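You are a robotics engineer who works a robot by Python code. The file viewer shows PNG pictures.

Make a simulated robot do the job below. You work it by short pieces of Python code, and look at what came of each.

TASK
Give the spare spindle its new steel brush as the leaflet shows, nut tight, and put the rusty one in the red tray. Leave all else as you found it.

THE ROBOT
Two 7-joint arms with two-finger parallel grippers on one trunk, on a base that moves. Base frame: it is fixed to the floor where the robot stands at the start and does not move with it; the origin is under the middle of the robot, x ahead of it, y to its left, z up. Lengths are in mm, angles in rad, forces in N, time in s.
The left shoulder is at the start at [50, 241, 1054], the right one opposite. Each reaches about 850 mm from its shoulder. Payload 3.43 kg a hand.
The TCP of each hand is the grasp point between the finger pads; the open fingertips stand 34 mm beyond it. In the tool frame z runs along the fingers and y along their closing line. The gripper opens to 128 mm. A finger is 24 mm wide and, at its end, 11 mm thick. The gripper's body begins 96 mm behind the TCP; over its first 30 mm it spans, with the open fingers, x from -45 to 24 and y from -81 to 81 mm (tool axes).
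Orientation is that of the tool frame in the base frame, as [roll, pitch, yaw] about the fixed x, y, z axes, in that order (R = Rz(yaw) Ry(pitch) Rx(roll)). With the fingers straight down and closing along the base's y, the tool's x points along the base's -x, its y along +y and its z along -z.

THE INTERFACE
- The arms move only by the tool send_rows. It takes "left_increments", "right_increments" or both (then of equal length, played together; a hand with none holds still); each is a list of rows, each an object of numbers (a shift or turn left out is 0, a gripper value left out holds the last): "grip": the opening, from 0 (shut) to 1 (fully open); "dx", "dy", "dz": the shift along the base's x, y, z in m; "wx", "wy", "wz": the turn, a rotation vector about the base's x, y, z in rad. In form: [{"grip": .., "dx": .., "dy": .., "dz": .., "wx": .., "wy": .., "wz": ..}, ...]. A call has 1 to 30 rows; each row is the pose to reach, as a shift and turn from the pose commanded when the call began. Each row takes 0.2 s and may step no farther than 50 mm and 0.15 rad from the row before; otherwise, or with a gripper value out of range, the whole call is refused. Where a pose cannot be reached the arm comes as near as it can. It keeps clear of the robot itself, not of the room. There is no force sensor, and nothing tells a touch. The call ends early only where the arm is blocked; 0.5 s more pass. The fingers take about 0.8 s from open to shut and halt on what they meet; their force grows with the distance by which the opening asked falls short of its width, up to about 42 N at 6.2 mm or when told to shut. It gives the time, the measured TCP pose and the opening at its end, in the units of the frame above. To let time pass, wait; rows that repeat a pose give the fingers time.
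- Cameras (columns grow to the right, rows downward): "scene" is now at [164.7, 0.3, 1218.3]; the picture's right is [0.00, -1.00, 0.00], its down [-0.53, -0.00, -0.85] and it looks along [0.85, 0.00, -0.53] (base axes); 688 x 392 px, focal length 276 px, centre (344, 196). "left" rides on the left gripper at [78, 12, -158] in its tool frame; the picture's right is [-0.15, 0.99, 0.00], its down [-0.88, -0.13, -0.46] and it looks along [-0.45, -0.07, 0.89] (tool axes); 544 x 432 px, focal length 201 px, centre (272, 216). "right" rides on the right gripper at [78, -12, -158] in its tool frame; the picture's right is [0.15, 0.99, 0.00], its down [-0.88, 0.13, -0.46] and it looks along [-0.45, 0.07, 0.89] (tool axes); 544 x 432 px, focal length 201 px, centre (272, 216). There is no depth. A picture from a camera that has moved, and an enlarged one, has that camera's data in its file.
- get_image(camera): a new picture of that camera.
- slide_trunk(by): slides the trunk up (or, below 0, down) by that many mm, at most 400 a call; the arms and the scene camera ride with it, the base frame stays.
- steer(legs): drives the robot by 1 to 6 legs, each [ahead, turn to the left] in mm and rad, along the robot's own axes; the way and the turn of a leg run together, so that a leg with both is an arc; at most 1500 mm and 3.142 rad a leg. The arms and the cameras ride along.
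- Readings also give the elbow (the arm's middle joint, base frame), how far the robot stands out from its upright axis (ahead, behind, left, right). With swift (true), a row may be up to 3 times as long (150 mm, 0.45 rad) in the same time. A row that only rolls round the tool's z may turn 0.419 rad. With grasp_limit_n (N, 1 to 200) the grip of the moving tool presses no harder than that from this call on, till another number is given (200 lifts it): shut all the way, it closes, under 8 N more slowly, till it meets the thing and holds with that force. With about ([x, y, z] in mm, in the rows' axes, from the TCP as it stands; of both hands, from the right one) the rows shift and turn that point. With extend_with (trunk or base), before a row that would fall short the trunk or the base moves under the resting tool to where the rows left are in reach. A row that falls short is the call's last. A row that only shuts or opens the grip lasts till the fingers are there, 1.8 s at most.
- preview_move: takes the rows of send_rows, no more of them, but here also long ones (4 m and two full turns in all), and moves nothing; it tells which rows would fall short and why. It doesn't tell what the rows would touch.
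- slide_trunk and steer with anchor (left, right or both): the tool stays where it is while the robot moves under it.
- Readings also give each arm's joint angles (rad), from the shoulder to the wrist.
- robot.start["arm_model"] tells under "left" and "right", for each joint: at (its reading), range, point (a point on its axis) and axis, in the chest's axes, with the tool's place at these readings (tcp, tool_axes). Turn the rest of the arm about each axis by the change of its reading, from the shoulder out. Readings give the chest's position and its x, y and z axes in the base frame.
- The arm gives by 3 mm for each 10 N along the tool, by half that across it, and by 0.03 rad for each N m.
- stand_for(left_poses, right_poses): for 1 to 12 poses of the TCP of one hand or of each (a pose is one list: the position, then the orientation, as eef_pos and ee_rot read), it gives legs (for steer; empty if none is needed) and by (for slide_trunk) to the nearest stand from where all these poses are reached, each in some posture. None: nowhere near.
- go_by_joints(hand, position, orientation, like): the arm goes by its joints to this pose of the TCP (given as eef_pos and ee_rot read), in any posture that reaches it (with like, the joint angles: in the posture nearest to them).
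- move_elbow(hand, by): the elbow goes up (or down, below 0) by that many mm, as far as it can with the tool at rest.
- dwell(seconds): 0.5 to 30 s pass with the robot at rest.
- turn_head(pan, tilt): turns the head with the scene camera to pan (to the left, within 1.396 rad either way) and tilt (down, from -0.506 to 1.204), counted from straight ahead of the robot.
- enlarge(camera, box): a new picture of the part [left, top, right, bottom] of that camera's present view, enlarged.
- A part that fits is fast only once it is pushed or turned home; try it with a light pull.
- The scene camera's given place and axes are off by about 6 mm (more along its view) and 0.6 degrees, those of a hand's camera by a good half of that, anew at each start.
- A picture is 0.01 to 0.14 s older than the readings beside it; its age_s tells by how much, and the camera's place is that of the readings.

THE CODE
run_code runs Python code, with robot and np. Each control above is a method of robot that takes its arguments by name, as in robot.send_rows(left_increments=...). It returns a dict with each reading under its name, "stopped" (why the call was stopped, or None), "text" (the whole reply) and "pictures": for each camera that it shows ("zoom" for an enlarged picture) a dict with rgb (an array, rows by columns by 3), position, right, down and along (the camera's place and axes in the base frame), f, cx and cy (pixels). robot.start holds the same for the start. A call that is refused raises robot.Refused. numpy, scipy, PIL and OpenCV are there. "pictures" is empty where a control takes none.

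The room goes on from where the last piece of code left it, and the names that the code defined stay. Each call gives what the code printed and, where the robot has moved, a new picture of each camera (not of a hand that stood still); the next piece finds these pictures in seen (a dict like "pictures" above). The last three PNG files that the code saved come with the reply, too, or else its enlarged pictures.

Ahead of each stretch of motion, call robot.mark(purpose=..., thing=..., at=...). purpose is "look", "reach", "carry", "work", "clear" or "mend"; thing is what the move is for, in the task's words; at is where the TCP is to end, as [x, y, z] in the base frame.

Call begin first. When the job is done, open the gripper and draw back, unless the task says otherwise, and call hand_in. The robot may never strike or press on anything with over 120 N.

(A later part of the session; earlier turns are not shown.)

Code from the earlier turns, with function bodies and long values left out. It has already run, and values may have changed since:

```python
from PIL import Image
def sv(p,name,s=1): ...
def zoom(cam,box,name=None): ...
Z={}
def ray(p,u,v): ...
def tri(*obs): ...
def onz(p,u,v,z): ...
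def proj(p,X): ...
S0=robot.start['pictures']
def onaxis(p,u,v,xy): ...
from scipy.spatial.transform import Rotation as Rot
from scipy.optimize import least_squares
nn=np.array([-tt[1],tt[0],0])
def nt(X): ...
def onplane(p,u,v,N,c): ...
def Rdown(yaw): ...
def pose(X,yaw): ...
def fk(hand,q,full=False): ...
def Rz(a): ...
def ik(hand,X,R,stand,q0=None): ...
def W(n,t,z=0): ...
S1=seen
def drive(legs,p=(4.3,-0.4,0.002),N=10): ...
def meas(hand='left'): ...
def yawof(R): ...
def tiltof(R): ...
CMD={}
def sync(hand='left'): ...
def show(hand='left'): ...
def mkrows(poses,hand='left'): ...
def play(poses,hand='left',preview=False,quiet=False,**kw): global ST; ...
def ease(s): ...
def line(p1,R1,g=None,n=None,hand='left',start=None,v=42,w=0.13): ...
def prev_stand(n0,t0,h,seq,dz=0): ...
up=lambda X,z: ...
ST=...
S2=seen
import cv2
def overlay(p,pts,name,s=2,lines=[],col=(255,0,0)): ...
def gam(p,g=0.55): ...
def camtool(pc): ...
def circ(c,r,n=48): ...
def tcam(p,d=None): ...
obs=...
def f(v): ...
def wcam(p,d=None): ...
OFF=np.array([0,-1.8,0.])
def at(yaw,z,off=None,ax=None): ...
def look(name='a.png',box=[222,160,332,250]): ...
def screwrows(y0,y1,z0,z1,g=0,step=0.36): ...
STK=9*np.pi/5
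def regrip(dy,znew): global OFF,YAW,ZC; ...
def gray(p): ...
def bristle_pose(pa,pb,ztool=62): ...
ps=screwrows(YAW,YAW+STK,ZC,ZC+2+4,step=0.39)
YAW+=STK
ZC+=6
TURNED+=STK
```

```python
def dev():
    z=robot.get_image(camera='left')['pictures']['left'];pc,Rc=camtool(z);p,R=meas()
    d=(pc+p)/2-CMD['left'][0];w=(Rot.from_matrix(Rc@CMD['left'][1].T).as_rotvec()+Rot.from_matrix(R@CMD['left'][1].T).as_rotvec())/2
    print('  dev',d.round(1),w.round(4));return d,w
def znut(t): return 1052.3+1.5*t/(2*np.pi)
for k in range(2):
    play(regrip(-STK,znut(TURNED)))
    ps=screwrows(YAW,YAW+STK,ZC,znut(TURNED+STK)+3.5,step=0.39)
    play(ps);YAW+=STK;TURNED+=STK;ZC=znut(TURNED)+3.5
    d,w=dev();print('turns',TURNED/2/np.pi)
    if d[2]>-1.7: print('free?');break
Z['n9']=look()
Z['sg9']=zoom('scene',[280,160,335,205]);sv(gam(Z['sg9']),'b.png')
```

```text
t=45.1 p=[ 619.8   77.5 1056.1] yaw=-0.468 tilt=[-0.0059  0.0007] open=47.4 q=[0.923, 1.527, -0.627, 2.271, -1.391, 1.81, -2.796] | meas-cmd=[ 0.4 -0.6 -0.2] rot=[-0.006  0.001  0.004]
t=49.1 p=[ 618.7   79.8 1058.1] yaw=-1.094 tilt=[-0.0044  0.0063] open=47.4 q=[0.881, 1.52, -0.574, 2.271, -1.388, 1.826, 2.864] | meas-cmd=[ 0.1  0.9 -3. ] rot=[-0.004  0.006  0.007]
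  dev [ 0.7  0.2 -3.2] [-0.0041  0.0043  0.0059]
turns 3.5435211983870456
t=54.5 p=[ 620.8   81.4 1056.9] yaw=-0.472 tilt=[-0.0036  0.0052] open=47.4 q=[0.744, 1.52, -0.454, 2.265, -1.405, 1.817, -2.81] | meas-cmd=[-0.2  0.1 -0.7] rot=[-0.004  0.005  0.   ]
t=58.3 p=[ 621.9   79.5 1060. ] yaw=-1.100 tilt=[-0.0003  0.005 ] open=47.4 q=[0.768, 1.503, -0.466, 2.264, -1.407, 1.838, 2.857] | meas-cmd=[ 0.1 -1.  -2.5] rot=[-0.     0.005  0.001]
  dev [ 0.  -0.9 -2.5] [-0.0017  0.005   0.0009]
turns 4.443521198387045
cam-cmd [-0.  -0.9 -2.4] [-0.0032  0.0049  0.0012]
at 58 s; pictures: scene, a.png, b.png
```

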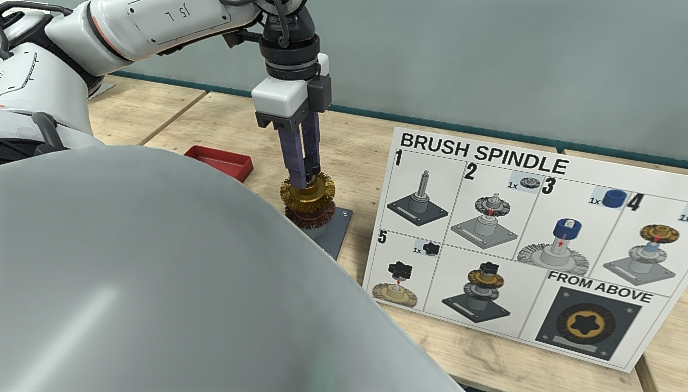

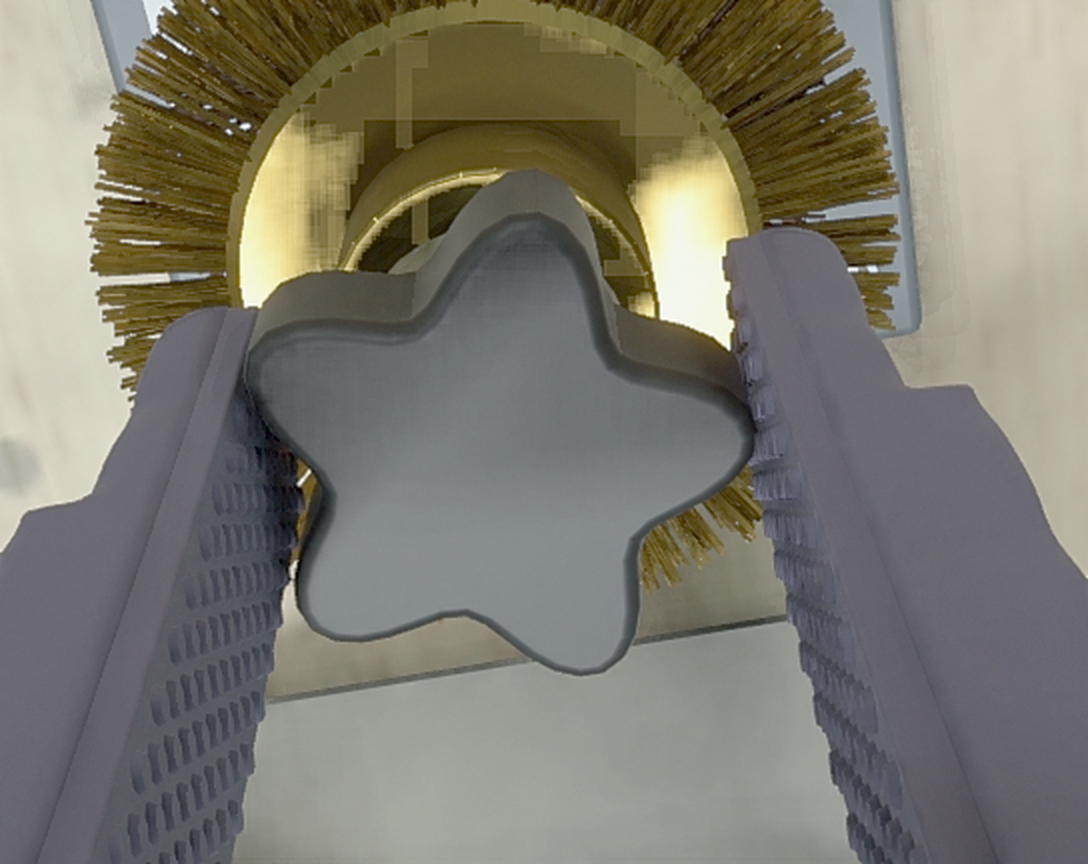

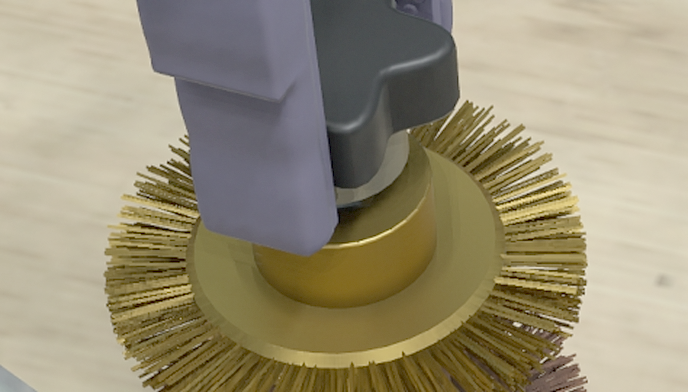

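```python
def znut(t): return 1052.2+1.75*t/(2*np.pi)
for k in range(2):
    play(regrip(-STK,znut(TURNED)))
    ps=screwrows(YAW,YAW+STK,ZC,znut(TURNED+STK)+3.5,step=0.39)
    play(ps);YAW+=STK;TURNED+=STK;ZC=znut(TURNED)+3.5
    d,w=dev();print('turns',TURNED/2/np.pi)
    if d[2]>-1.7: print('free?');break
Z['n10']=look()
Z['sg10']=zoom('scene',[280,160,335,205]);sv(gam(Z['sg10']),'b.png')
```

```text
t=64.1 p=[ 620.7   78.9 1059.6] yaw=-0.468 tilt=[-0.0059 -0.0015] open=47.6 q=[0.672, 1.504, -0.37, 2.276, -1.408, 1.831, -2.791] | meas-cmd=[ 1.3  0.8 -0.4] rot=[-0.006 -0.001  0.004]
t=67.9 p=[ 618.9   78.5 1063.6] yaw=-1.099 tilt=[-0.0007  0.0037] open=47.6 q=[0.738, 1.499, -0.415, 2.272, -1.396, 1.854, 2.869] | meas-cmd=[ 0.3 -0.4 -1.5] rot=[-0.001  0.004  0.002]
  dev [ 0.2 -0.2 -0.4] [-0.0009  0.0031  0.0019]
turns 5.343521198387045
free?
cam-cmd [0.1 0.  0.6] [-0.0012  0.0025  0.0022]
at 68 s; pictures: scene, left, a.png, b.png
```

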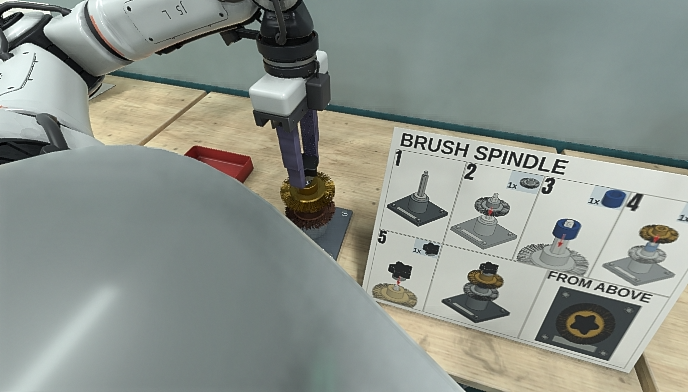

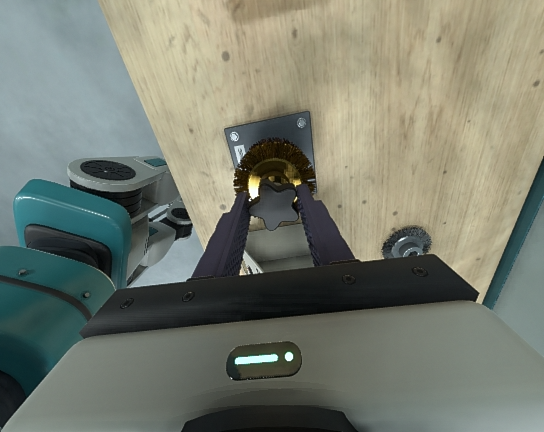

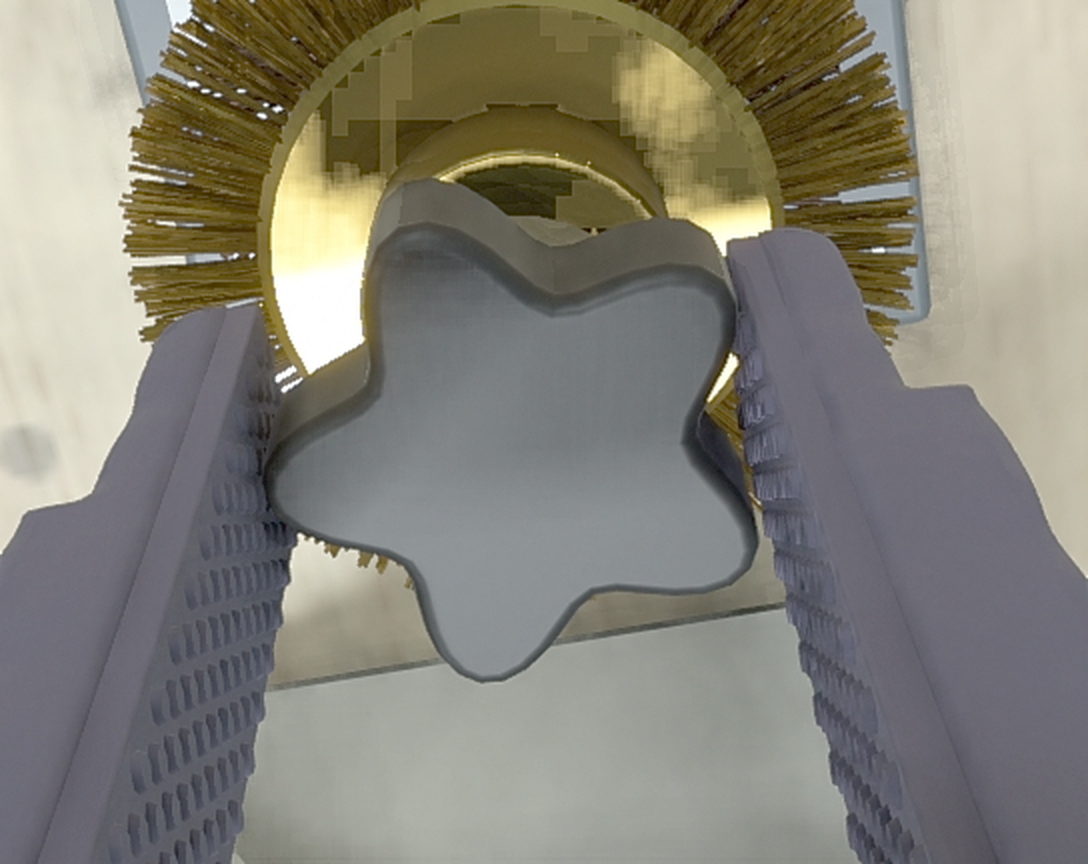

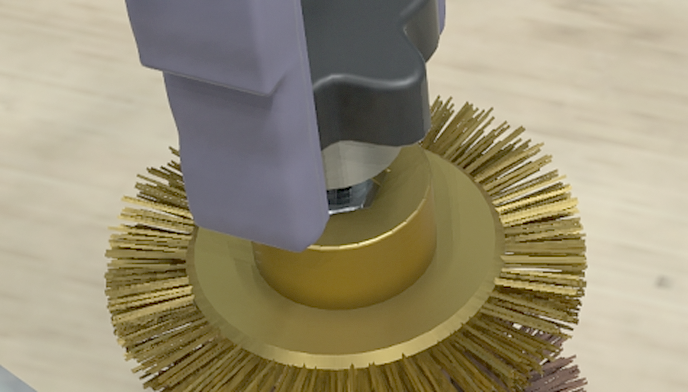

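```python
NUTGRIP=dict(yaw=YAW,off=OFF.copy(),z=ZC,turned=TURNED,pic=Z['n10'])
S3=seen
def projv(p,X):
    d=X-p['position'];w=d@p['along']
    return np.stack([p['cx']+p['f']*(d@p['right'])/w,p['cy']+p['f']*(d@p['down'])/w],-1),w
gx,gy=np.meshgrid(np.arange(300,1100,1.0),np.arange(-200,700,1.0),indexing='ij')
def ortho(p,z):
    X=np.stack([gx,gy,np.full_like(gx,z)],-1);uv,w=projv(p,X);uv=(uv-0.5).astype(np.float32);uv[w<10]=-5
    im=cv2.remap(p['rgb'],uv[...,0],uv[...,1],cv2.INTER_CUBIC)
    hsv=cv2.cvtColor(im,cv2.COLOR_RGB2HSV).astype(int)
    m=(hsv[...,0]>15)&(hsv[...,0]<40)&(hsv[...,1]>25)&(hsv[...,1]<110)&(hsv[...,2]>80)&(gx*nn[0]+gy*nn[1]>372)
    m=cv2.erode(m.astype(np.uint8),np.ones((31,31),np.uint8))
    g=cv2.cvtColor(im,cv2.COLOR_RGB2GRAY).astype(np.float32);g=cv2.GaussianBlur(g,(0,0),1.2)-cv2.GaussianBlur(g,(0,0),6)
    return im,g,m
VIEWS=[S0['left'],S1['left'],S2['left'],S3['left']]
def matches(views,z0=857):
    O=[ortho(p,z0) for p in views];out=[]
    for i in range(len(views)):
        for j in range(i+1,len(views)):
            m=O[i][2]&O[j][2]
            if m.sum()<100: continue
            pts=cv2.goodFeaturesToTrack(O[i][1],60,0.03,20,mask=m,blockSize=11)
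            if pts is None: continue
            for (u,v) in pts[:,0].astype(int):
                if min(u,v)<30 or v>770 or u>870: continue
                T=O[i][1][v-14:v+15,u-14:u+15];I=O[j][1][v-26:v+27,u-26:u+27]
                r=cv2.matchTemplate(I,T,cv2.TM_CCOEFF_NORMED);b,a=np.unravel_index(r.argmax(),r.shape)
                if r.max()<0.8 or min(a,b)==0 or max(a,b)==24: continue
                da=0.5*(r[b,a-1]-r[b,a+1])/(r[b,a-1]-2*r[b,a]+r[b,a+1]);db=0.5*(r[b-1,a]-r[b+1,a])/(r[b-1,a]-2*r[b,a]+r[b+1,a])
                Xa=np.array([300+v,-200+u,z0],float);Xb=Xa+[b+db-12,a+da-12,0]
                out.append((i,j,proj(views[i],Xa),proj(views[j],Xb)))
    return out
def camfix(p,v,e=None):
    q=dict(p);Rc=np.array([p['right'],p['down'],p['along']]).T;R2=Rc@Rot.from_rotvec(v[3:6]).as_matrix();pos=p['position']+Rc@v[:3]
    if e is not None: pos=pos+e[:3];R2=Rot.from_rotvec(e[3:]).as_matrix()@R2
    q['position']=pos;q['right'],q['down'],q['along']=R2.T;return q
def tcam2(p,v): return camfix(tcam(p,np.zeros(3)),v)
def calib(views,M):
    def f(x):
        v=x[:6];z=x[6];E=x[9:].reshape(-1,6);C=[camfix(p,v,e) for p,e in zip(views,E)];out=[]
        for i,j,a,b in M: out+=list((onz(C[i],*a,z)-onz(C[j],*b,z))[:2]/0.7)
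        for k,uv,(X,Y) in obs:
            c=tcam2(Z[k],v);out+=list((proj(c,[X*x[7],Y+np.sign(Y)*x[8],34])-np.array(uv)/2)/c['f']*205/0.4)
        out+=list(v[:3]/2.5)+list(v[3:]/0.005)+list(E[:,:3].ravel()/0.6)+list(E[:,3:].ravel()/0.0015)+[(x[8]-0.7)/0.5]
        return out
    x0=np.r_[np.zeros(6),857,1,0,np.zeros(6*len(views))]
    s=least_squares(f,x0,loss='soft_l1',x_scale='jac');cov=np.linalg.inv(s.jac.T@s.jac)
    print(s.x[:9].round(4),np.sqrt(np.diag(cov))[:9].round(4),'res',np.median(np.abs(s.fun)));return s.x
M=matches(VIEWS);print(len(M));xc=calib(VIEWS,M);CV=xc[:6]
Image.fromarray(np.hstack([ortho(p,857)[0][::-1,::-1][::2,::2] for p in VIEWS[1:]])).save('a.png')
```

```text
307
[-1.698000e+00 -6.327000e-01  9.079000e-01 -2.700000e-03  1.100000e-03
  2.000000e-03  8.600214e+02  9.632000e-01  7.992000e-01] [3.6410e-01 3.4550e-01 1.5004e+00 1.3000e-03 1.7000e-03 2.2000e-03
 1.8245e+00 1.6300e-02 2.9710e-01] res 0.2072910058942463
at 68 s; pictures: a.png
```

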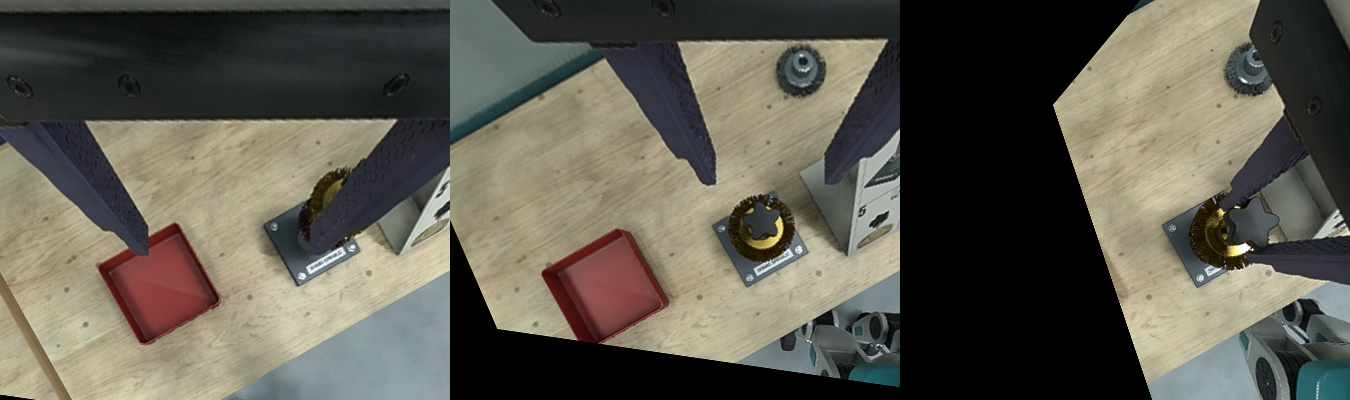

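```python
def wc(p): return camfix(p,CV)
def tc(p): return tcam2(p,CV)
def path(wps,y0,y1,g=None,v=38,w=0.13,rad=25,n=None,yspan=(0,1),gspan=None):
    # polyline with rounded corners, eased in time; yaw turns on the way
    P=[np.array(a,float) for a in wps];pts=[P[0]]
    for i in range(1,len(P)-1):
        a,b,c=P[i-1],P[i],P[i+1];r=rad[i-1] if hasattr(rad,'__len__') else rad
        r1=min(r,np.linalg.norm(b-a)*(0.5 if i>1 else 1));r2=min(r,np.linalg.norm(c-b)*(0.5 if i<len(P)-2 else 1))
        s=b+(a-b)/np.linalg.norm(a-b)*r1;e=b+(c-b)/np.linalg.norm(c-b)*r2
        pts+=[(1-u)**2*s+2*u*(1-u)*b+u*u*e for u in np.linspace(0,1,12)]
    pts=np.array(pts+[P[-1]]);L=np.r_[0,np.cumsum(np.linalg.norm(np.diff(pts,axis=0),axis=1))]
    if n is None: n=max(3,int(np.ceil(1.43*max(L[-1]/v,abs(y1-y0)/w/(yspan[1]-yspan[0])))))
    out=[]
    for i in range(n):
        u=(i+1)/n;s=0.15*u+0.85*u*u*(3-2*u)
        p=np.array([np.interp(s*L[-1],L,pts[:,k]) for k in range(3)]);a=np.clip((s-yspan[0])/(yspan[1]-yspan[0]),0,1)
        out.append((p,Rdown(y0+(y1-y0)*a),g))
    return out
PN=W(625,105);p0=CMD['left'][0]
ps=path([p0,up(p0,1098),up(PN,1098),up(PN,925)],YAW,YAW,g=0,rad=[18,55],v=34)
ps+=[(up(PN,z),Rdown(YAW),0) for z in (914,907,903,900.5)]
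for a in ps: print(nt(a[0]),a[0][2].round(),end='; ')
play(ps,preview=True)
robot.mark(purpose='carry',thing='nut',at=list(up(PN,901)))
play(ps);dev()
Z['np']=look()
Z['sh']=zoom('scene',[280,155,335,205]);sv(gam(Z['sh']),'b.png',2)
```

```text
[571. 250.] 1073.0; [572. 249.] 1088.0; [578. 233.] 1098.0; [587. 208.] 1098.0; [597. 180.] 1098.0; [608. 150.] 1098.0; [619. 120.] 1087.0; [625. 106.] 1058.0; [625. 105.] 1025.0; [625. 105.] 995.0; [625. 105.] 969.0; [625. 105.] 948.0; [625. 105.] 933.0; [625. 105.] 925.0; [625. 105.] 914.0; [625. 105.] 907.0; [625. 105.] 903.0; [625. 105.] 900.0; every row is in reach
t=72.0 p=[591.  230.1 900.1] yaw=-1.101 tilt=[0.0002 0.0019] open=0.2 q=[0.744, 1.868, -1.225, 2.011, -1.559, 1.068, 2.279] | meas-cmd=[ 0.6 -0.4 -0.4] rot=[ 0.     0.002 -0.   ]
  dev [ 1.2  0.4 -0.3] [-0.0006  0.0017 -0.0008]
cam-cmd [ 1.8  1.3 -0.1] [-0.0014  0.0016 -0.0013]
at 72 s; pictures: scene, left, a.png, b.png
```

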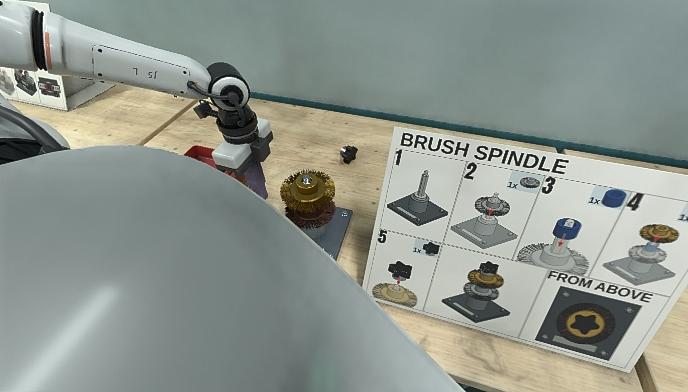

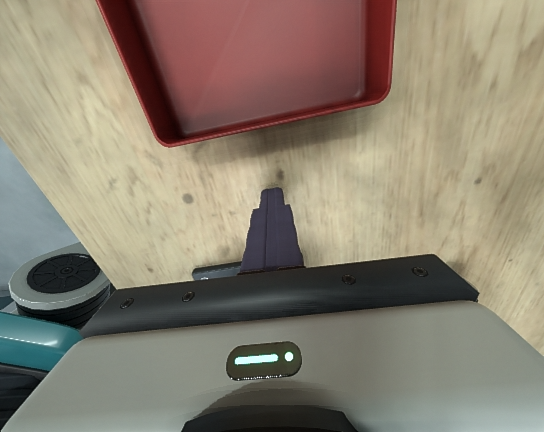

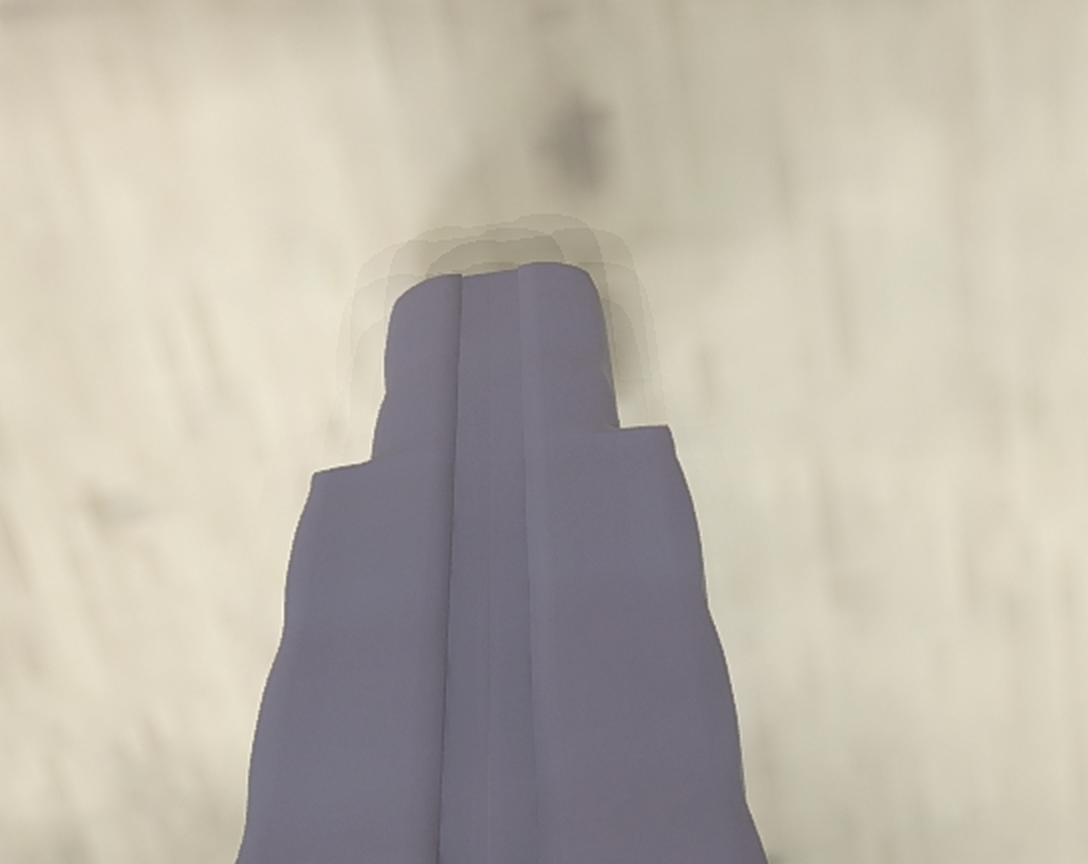

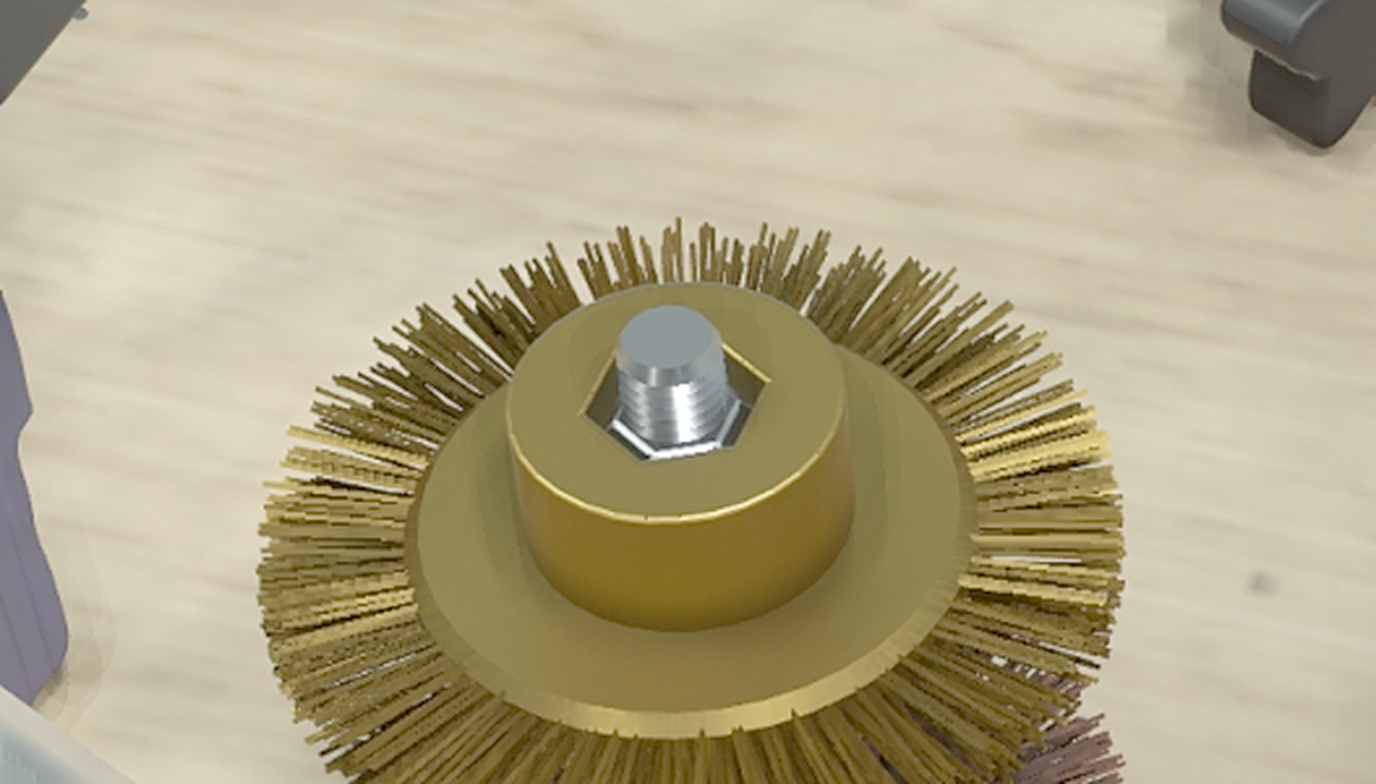

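```python
S4=seen
Z['fn']=zoom('scene',[325,135,375,175]);sv(gam(Z['fn']),'a.png',2)
X=onz(S4['scene'],348,156,880);print(X,nt(X))
r=robot.get_image(camera='right');sv(r['pictures']['right'],'b.png',2);print(proj(r['pictures']['right'],X))
```

```text
[826.95840783 179.47445687 880.        ] [802. 270.]
[477.10475224 243.03692177]
at 72 s; pictures: a.png, b.png
```

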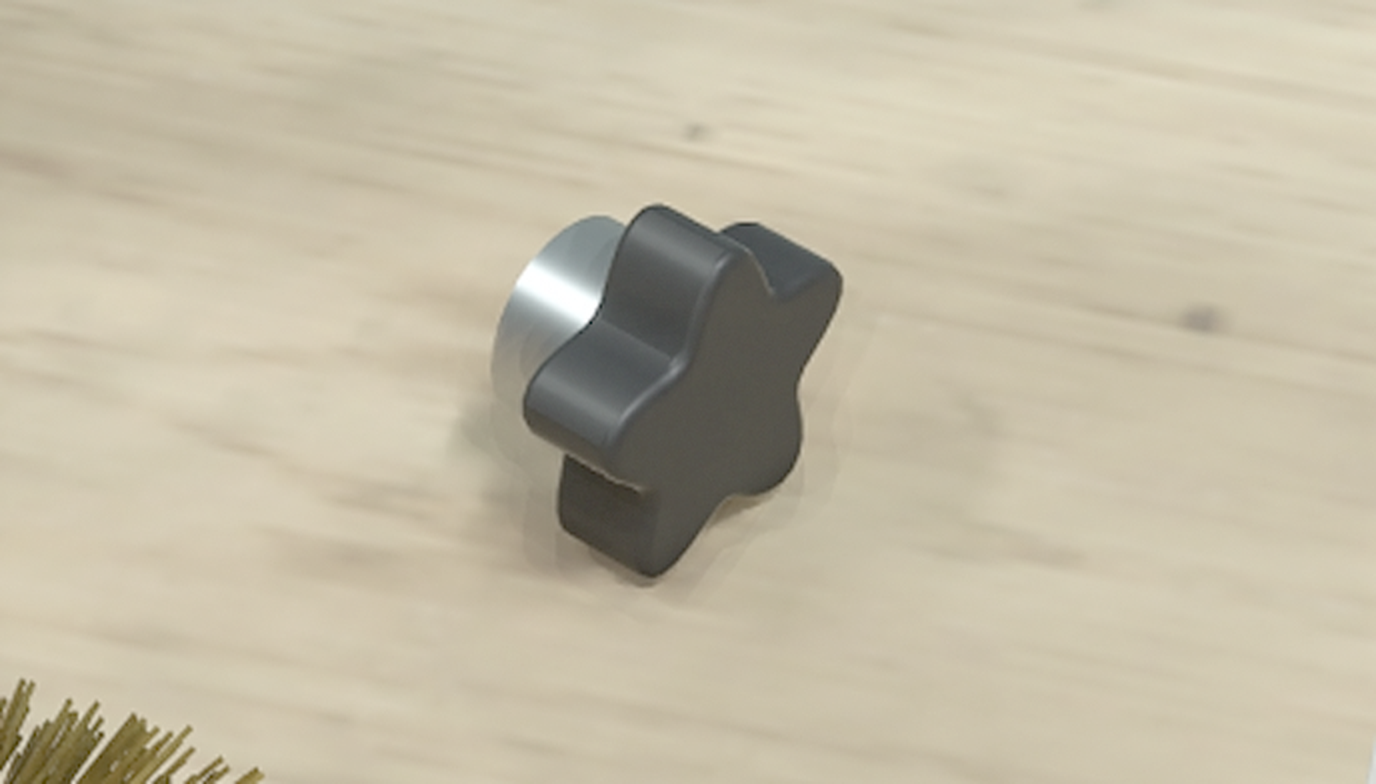

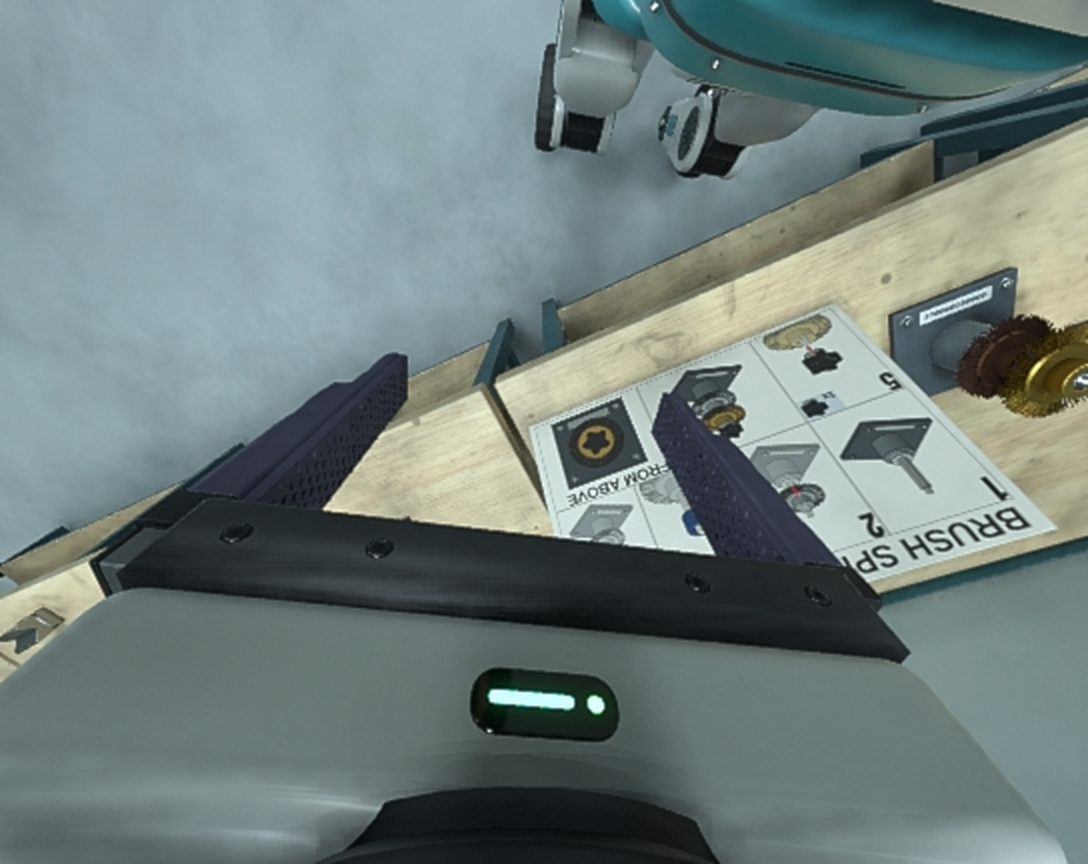

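```python
def starpts(c,az,roll=0,R=24.5):
    a=np.array([np.cos(az),np.sin(az),0]);e=np.array([-a[1],a[0],0])
    return [np.array(c)+R*(np.cos(t)*e+np.sin(t)*np.array([0,0,1])) for t in np.radians([90,18,306,234,162])+roll],a
uv=np.array([(738,255),(838,275),(785,485),(655,575),(608,460)])/2
def f(v):
    P,a=starpts([v[0],v[1],881.6],v[2]);return np.array([proj(Z['fn'],p) for p in P]).ravel()-uv.ravel()
s=least_squares(f,[827,170,-1.5]);print(s.x,s.fun.round(1));NF=s.x
print('scene check stub',onz(Z['sh'],335,168.5,1019.5),'hub',onz(Z['sh'],338.5,200,1010))
hx=np.array([(583,414),(648,461),(737,444),(770,380)])/2
P=np.array([onz(Z['sh'],u,v,1010) for u,v in hx]);c=(P[0]+P[3])/2;print(c,np.linalg.norm(P-c,axis=1).round(1),(np.degrees(np.arctan2(*(P-c)[:,1::-1].T))%60).round(1))
print(ST['text'])
```

```text
[833.04879447 170.92949558  -1.50167871] [-4.1  6.7 -0.5  4.7  2.1 -7.8 -0.1 -0.4  2.7 -3.1]
scene check stub [ 618.34180334   78.4768261  1019.5       ] hub [ 617.85217542   78.16376102 1010.        ]
[ 618.15224514   78.55382238 1010.        ] [10.8 10.4 10.5 10.8] [29.8 32.1 30.3 29.8]
time_s: 72.0
left_eef_pos: [591.0, 230.1, 900.1]
left_ee_rot: [-3.14, -0.001, 2.041]
left_opening: 0.2
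left_joint angles: [0.744, 1.868, -1.225, 2.011, -1.559, 1.068, 2.279]
left_elbow: [332.6, 276.6, 1280.8]
right_eef_pos: [613.6, -459.1, 1220.2]
right_ee_rot: [3.14, 0.0, 3.083]
right_opening: 128.1
right_joint angles: [1.97, 0.738, -1.213, 1.967, -1.011, 1.993, -1.733]
right_elbow: [535.9, -719.3, 1322.4]
left joints allow a turn about the tool's z of: [5.236, -0.698]
trunk travel left (down, up): [-395.0, 6.0]
robot x, y, heading: [295.8, -270.4, -0.057]
stands out: [375.0, 280.0, 610.0, 503.0]
chest position: [293.4, -266.9, 1223.3]
chest axes: [[0.9983, -0.0588, 0.0], [0.0588, 0.9983, 0.0], [-0.0001, 0.0, 1.0]]
head pan, tilt: [0.848, 0.85]
at 72 s; pictures: none, as the robot has not moved
```

```python
ez=np.array([0,0,1.])
def slant(az,al):
    a=np.array([np.cos(az),np.sin(az),0]);f=-a*np.sin(al)-ez*np.cos(al);x=-a*np.cos(al)+ez*np.sin(al)
    return np.array([x,np.cross(f,x),f]).T
def withrot(ps,R0,R1,span=(0,1)):
    rv=Rot.from_matrix(R1@R0.T).as_rotvec();n=len(ps);out=[]
    for i,(p,_,g) in enumerate(ps):
        u=np.clip(((i+1)/n-span[0])/(span[1]-span[0]),0,1);out.append((p,Rot.from_rotvec(rv*ease(u)).as_matrix()@R0,g))
    return out
AL=np.radians(42);Rg=slant(-1.5,AL);G=np.array([834.4,181.5,888]);Tg=G-22*Rg[:,2];print(Tg,Rg.round(2))
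p0,R0=CMD['left']
ps=path([p0,up(p0,950),W(740,150,965),Tg+[0,0,48]],0,0,g=72,rad=[35,60],n=13)
ps=withrot(ps,R0,Rg,(0.25,1))
for a in ps: print(nt(a[0]),a[0][2].round(),'wrist',nt(a[0]-236*a[1][:,2]),end='; ')
play(ps+[(Tg,Rg,72)],preview=True)
robot.mark(purpose='mend',thing='nut',at=list(Tg))
play(ps);dev();print('elbow',nt(ST['left_elbow']),ST['left_elbow'][2])
Z['m1']=zoom('left',[222,120,332,230]);sv(gam(Z['m1']),'a.png',2)
```

```text
[835.44131339 166.81600265 904.34918616] [[-0.05  1.   -0.05]
 [ 0.74  0.07  0.67]
 [ 0.67  0.   -0.74]]
[625. 105.] 908.0 wrist [625. 105.]; [626. 105.] 924.0 wrist [626. 105.]; [634. 109.] 944.0 wrist [634. 109.]; [657. 118.] 954.0 wrist [655. 124.]; [685. 129.] 958.0 wrist [680. 148.]; [714. 144.] 961.0 wrist [702. 181.]; [740. 166.] 962.0 wrist [720. 222.]; [759. 192.] 961.0 wrist [730. 269.]; [772. 220.] 959.0 wrist [733. 315.]; [784. 244.] 956.0 wrist [734. 357.]; [793. 264.] 954.0 wrist [734. 390.]; [799. 278.] 953.0 wrist [733. 414.]; [803. 285.] 952.0 wrist [731. 426.]; every row is in reach
t=75.1 p=[835.5 165.6 951.9] yaw=-1.499 tilt=[0.7321 0.0524] open=71.9 q=[1.279, 0.796, -1.419, 1.356, -2.344, 1.929, 2.178] | meas-cmd=[ 0.1 -1.2 -0.4] rot=[ 0.001 -0.     0.001]
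  dev [-0.2 -0.8  0. ] [ 0.0012 -0.0001  0.0018]
elbow [590. 162.] 1161.7
at 75 s; pictures: scene, left, a.png
```

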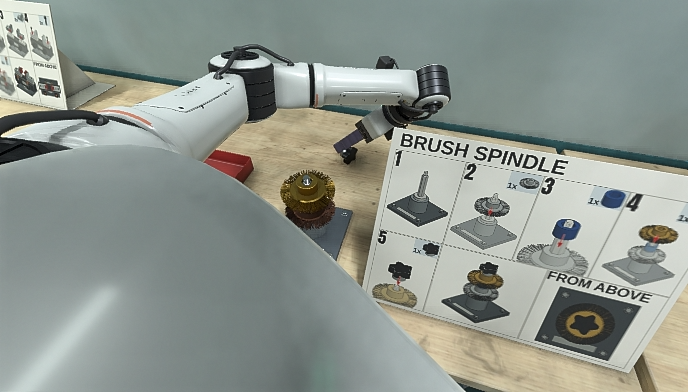

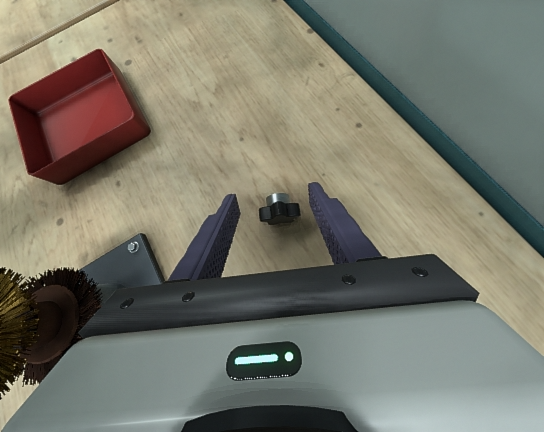

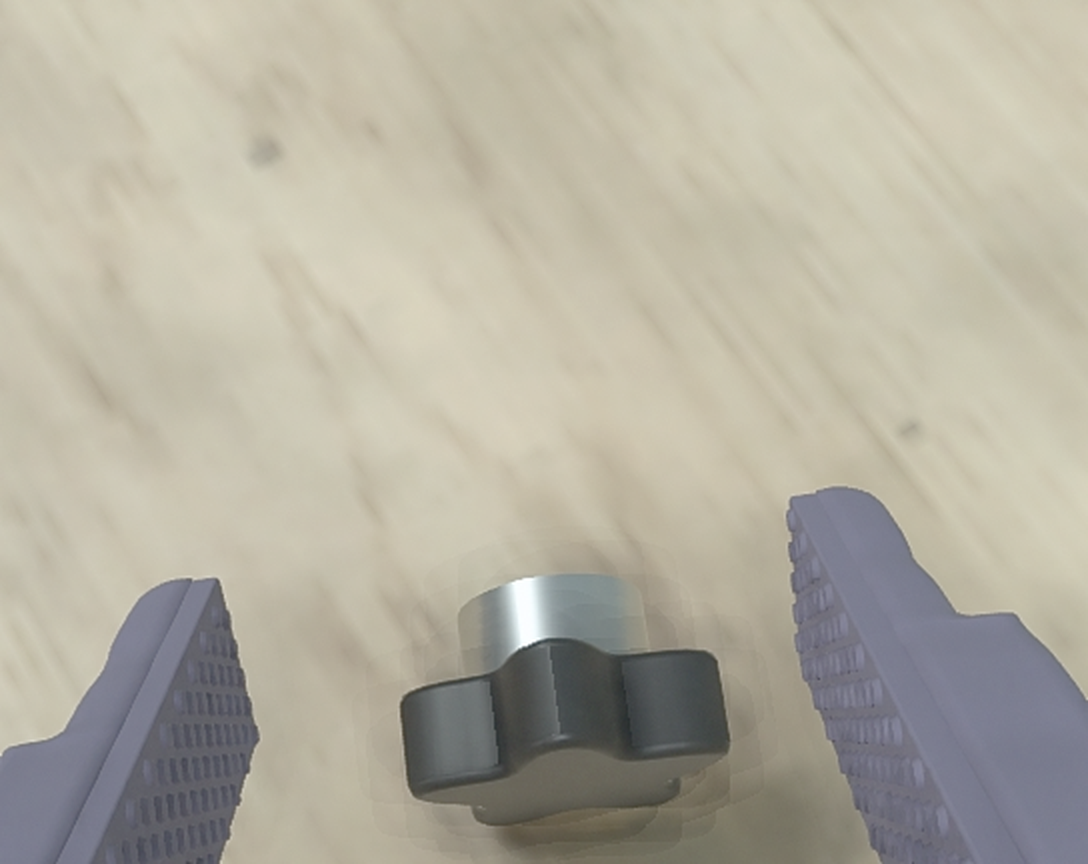

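```python
c1=wc(Z['m1'])
def P3(u,v,z): return onz(c1,u/2,v/2,z)
zl=888
A=[P3(401,697,zl),P3(409,790,zl),P3(717,655,zl),P3(730,748,zl)];print(np.round(A,1))
print('width',np.linalg.norm(A[2]-A[0]),np.linalg.norm(A[3]-A[1]),'thick',np.linalg.norm(A[1]-A[0]),np.linalg.norm(A[3]-A[2]))
e=(A[2]+A[3]-A[0]-A[1]);print('az',np.arctan2(e[1],e[0])-np.pi/2,'centre',np.mean(A,0))
print('top lobe',P3(552,640,907),P3(562,745,907))
print('tri top lobe',tri((c1,562/2,745/2),(Z['fn'],732/2,250/2)),tri((c1,552/2,640/2),(Z['fn'],652/2,206/2)))
print('collar top end',P3(548,573,896.6),'bottom lobes',P3(492,824,861),P3(664,802,861))
```

```text
[[812.  192.2 888. ]
 [812.9 177.2 888. ]
 [861.3 195.7 888. ]
 [862.2 180.8 888. ]]
width 49.4898376923343 49.4662285991173 thick 15.042832557768229 14.942711853756968
az -1.499541023513508 centre [837.11601424 186.45236962 888.        ]
top lobe [837.03159794 193.43447576 907.        ] [837.74169299 177.76379164 907.        ]
tri top lobe (array([838.3, 177.4, 903.1]), [1.5, 1.5]) (array([837.9, 192.9, 902.6]), [2.2, 2.2])
collar top end [836.34152845 207.74612591 896.6       ] bottom lobes [822.87554124 176.95990088 861.        ] [852.12485041 179.04765789 861.        ]
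at 75 s; pictures: none, as the robot has not moved
```

```python
G=np.array([837.2,186.7,887.5]);Tg=G-22*Rg[:,2]
robot.mark(purpose='mend',thing='nut',at=list(Tg))
ps=line(Tg,Rg,g=62,n=4)+[(Tg,Rg,62),(Tg,Rg,0)]
play(ps,grasp_limit_n=22);dev()
Z['m2']=look('a.png')
play(line(Tg+[0,0,22],Rg,g=0,n=3));dev()
Z['m3']=look('b.png')
```

```text
t=77.2 p=[838.8 171.5 902.2] yaw=-1.497 tilt=[0.7368 0.0573] open=48.8 q=[1.258, 0.761, -1.534, 1.265, -2.314, 1.798, 2.227] | meas-cmd=[ 0.6 -0.5 -1.6] rot=[0.006 0.002 0.005]
  dev [ 0.3 -0.7 -1.6] [0.0054 0.0015 0.0041]
cam-cmd [-0.  -0.8 -1.6] [0.005  0.0006 0.0031]
t=78.3 p=[838.7 172.2 925.4] yaw=-1.495 tilt=[0.7367 0.0587] open=48.8 q=[1.293, 0.78, -1.52, 1.3, -2.304, 1.841, 2.211] | meas-cmd=[ 0.5  0.2 -0.4] rot=[0.006 0.002 0.007]
  dev [ 0.2 -0.6 -0.5] [0.0048 0.002  0.0057]
cam-cmd [-0.1 -1.4 -0.5] [0.0037 0.0017 0.0043]
at 78 s; pictures: scene, left, a.png, b.png
```

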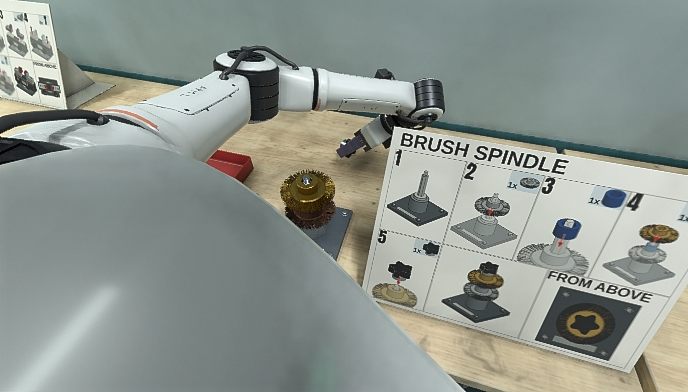

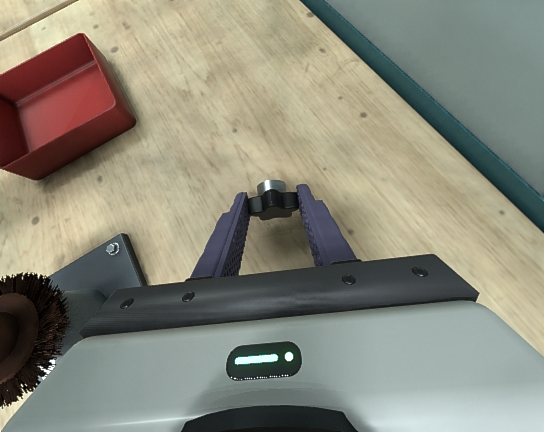

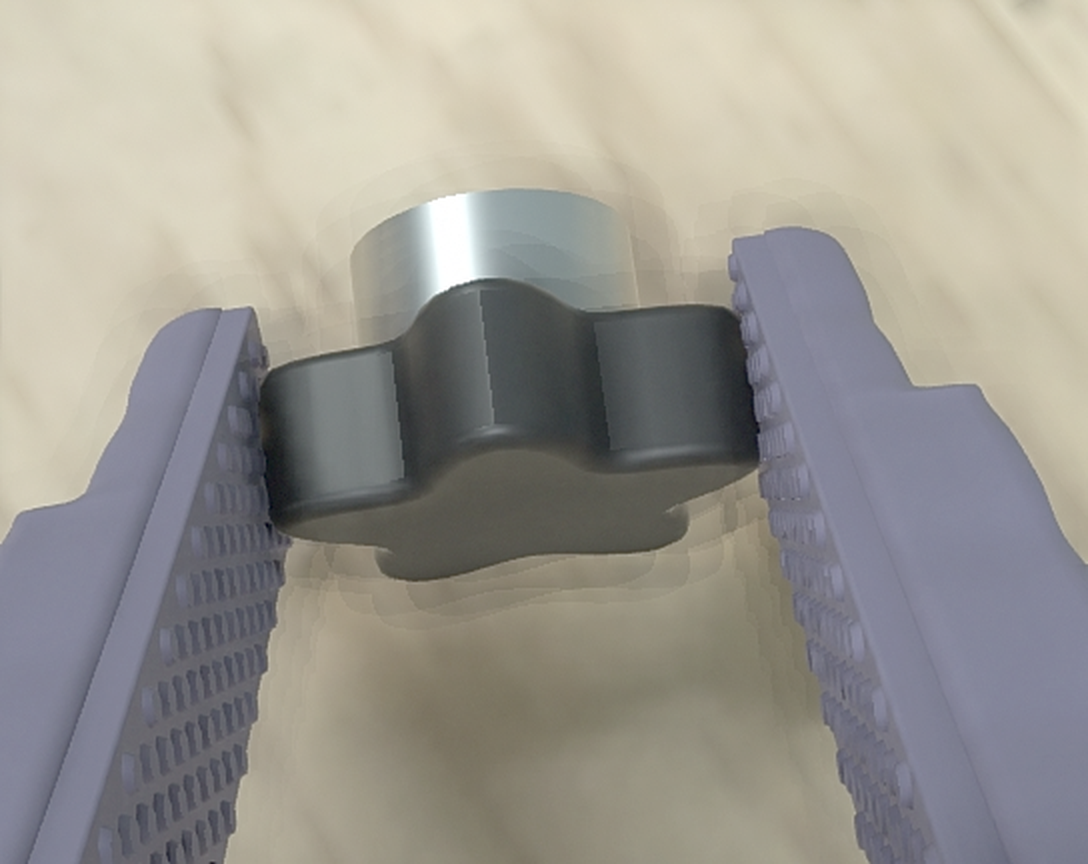

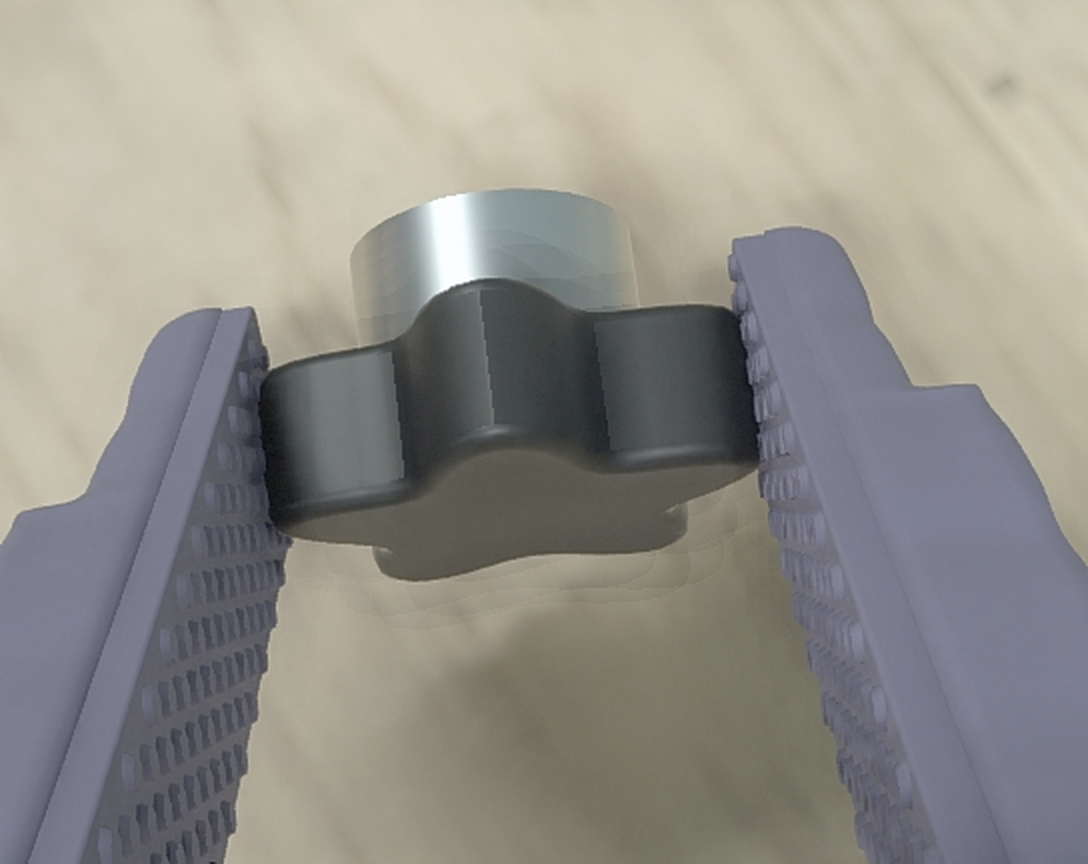

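```python
a=np.array([np.cos(-1.5),np.sin(-1.5),0]);Rs=Rz(0.4)@Rot.from_rotvec(np.cross(a,ez)*np.pi/2).as_matrix()@Rg
print(Rs.round(2),Rs@Rg.T@a)
G0=CMD['left'][0]+22*Rg[:,2];G1=W(778,190,0)
ps=path([G0,up((G0+G1)/2,925),up(G1,900)],0,0,g=0,n=17,rad=40)
ps=withrot(ps,Rg,Rs);ps+=[(up(G1,z),Rs,0) for z in (892,886,883)]
ps=[(p-22*R[:,2],R,g) for p,R,g in ps]
play(ps,preview=True)
robot.mark(purpose='mend',thing='nut',at=list(ps[-1][0]))
play(ps);dev()
Z['m4']=look('a.png')
Z['ms']=zoom('scene',[285,125,355,185]);sv(gam(Z['ms']),'b.png',2)
```

```text
[[-0.3   0.89  0.34]
 [ 0.6   0.45 -0.66]
 [-0.74  0.   -0.67]] [ 3.45492012e-17 -9.64903651e-17  1.00000000e+00]
every row is in reach
t=82.6 p=[759.1 250.1 898.7] yaw=-1.101 tilt=[-0.7459 -0.3797] open=48.8 q=[0.738, 1.353, -1.115, 0.89, -0.592, 1.314, 1.281] | meas-cmd=[ 1.2 -0.5  1. ] rot=[ 0.001 -0.    -0.   ]
  dev [ 1.  -0.1  0.9] [ 0.0011  0.0006 -0.0019]
cam-cmd [0.7 0.3 0.8] [ 0.0013  0.0011 -0.0036]
at 83 s; pictures: scene, left, a.png, b.png
```

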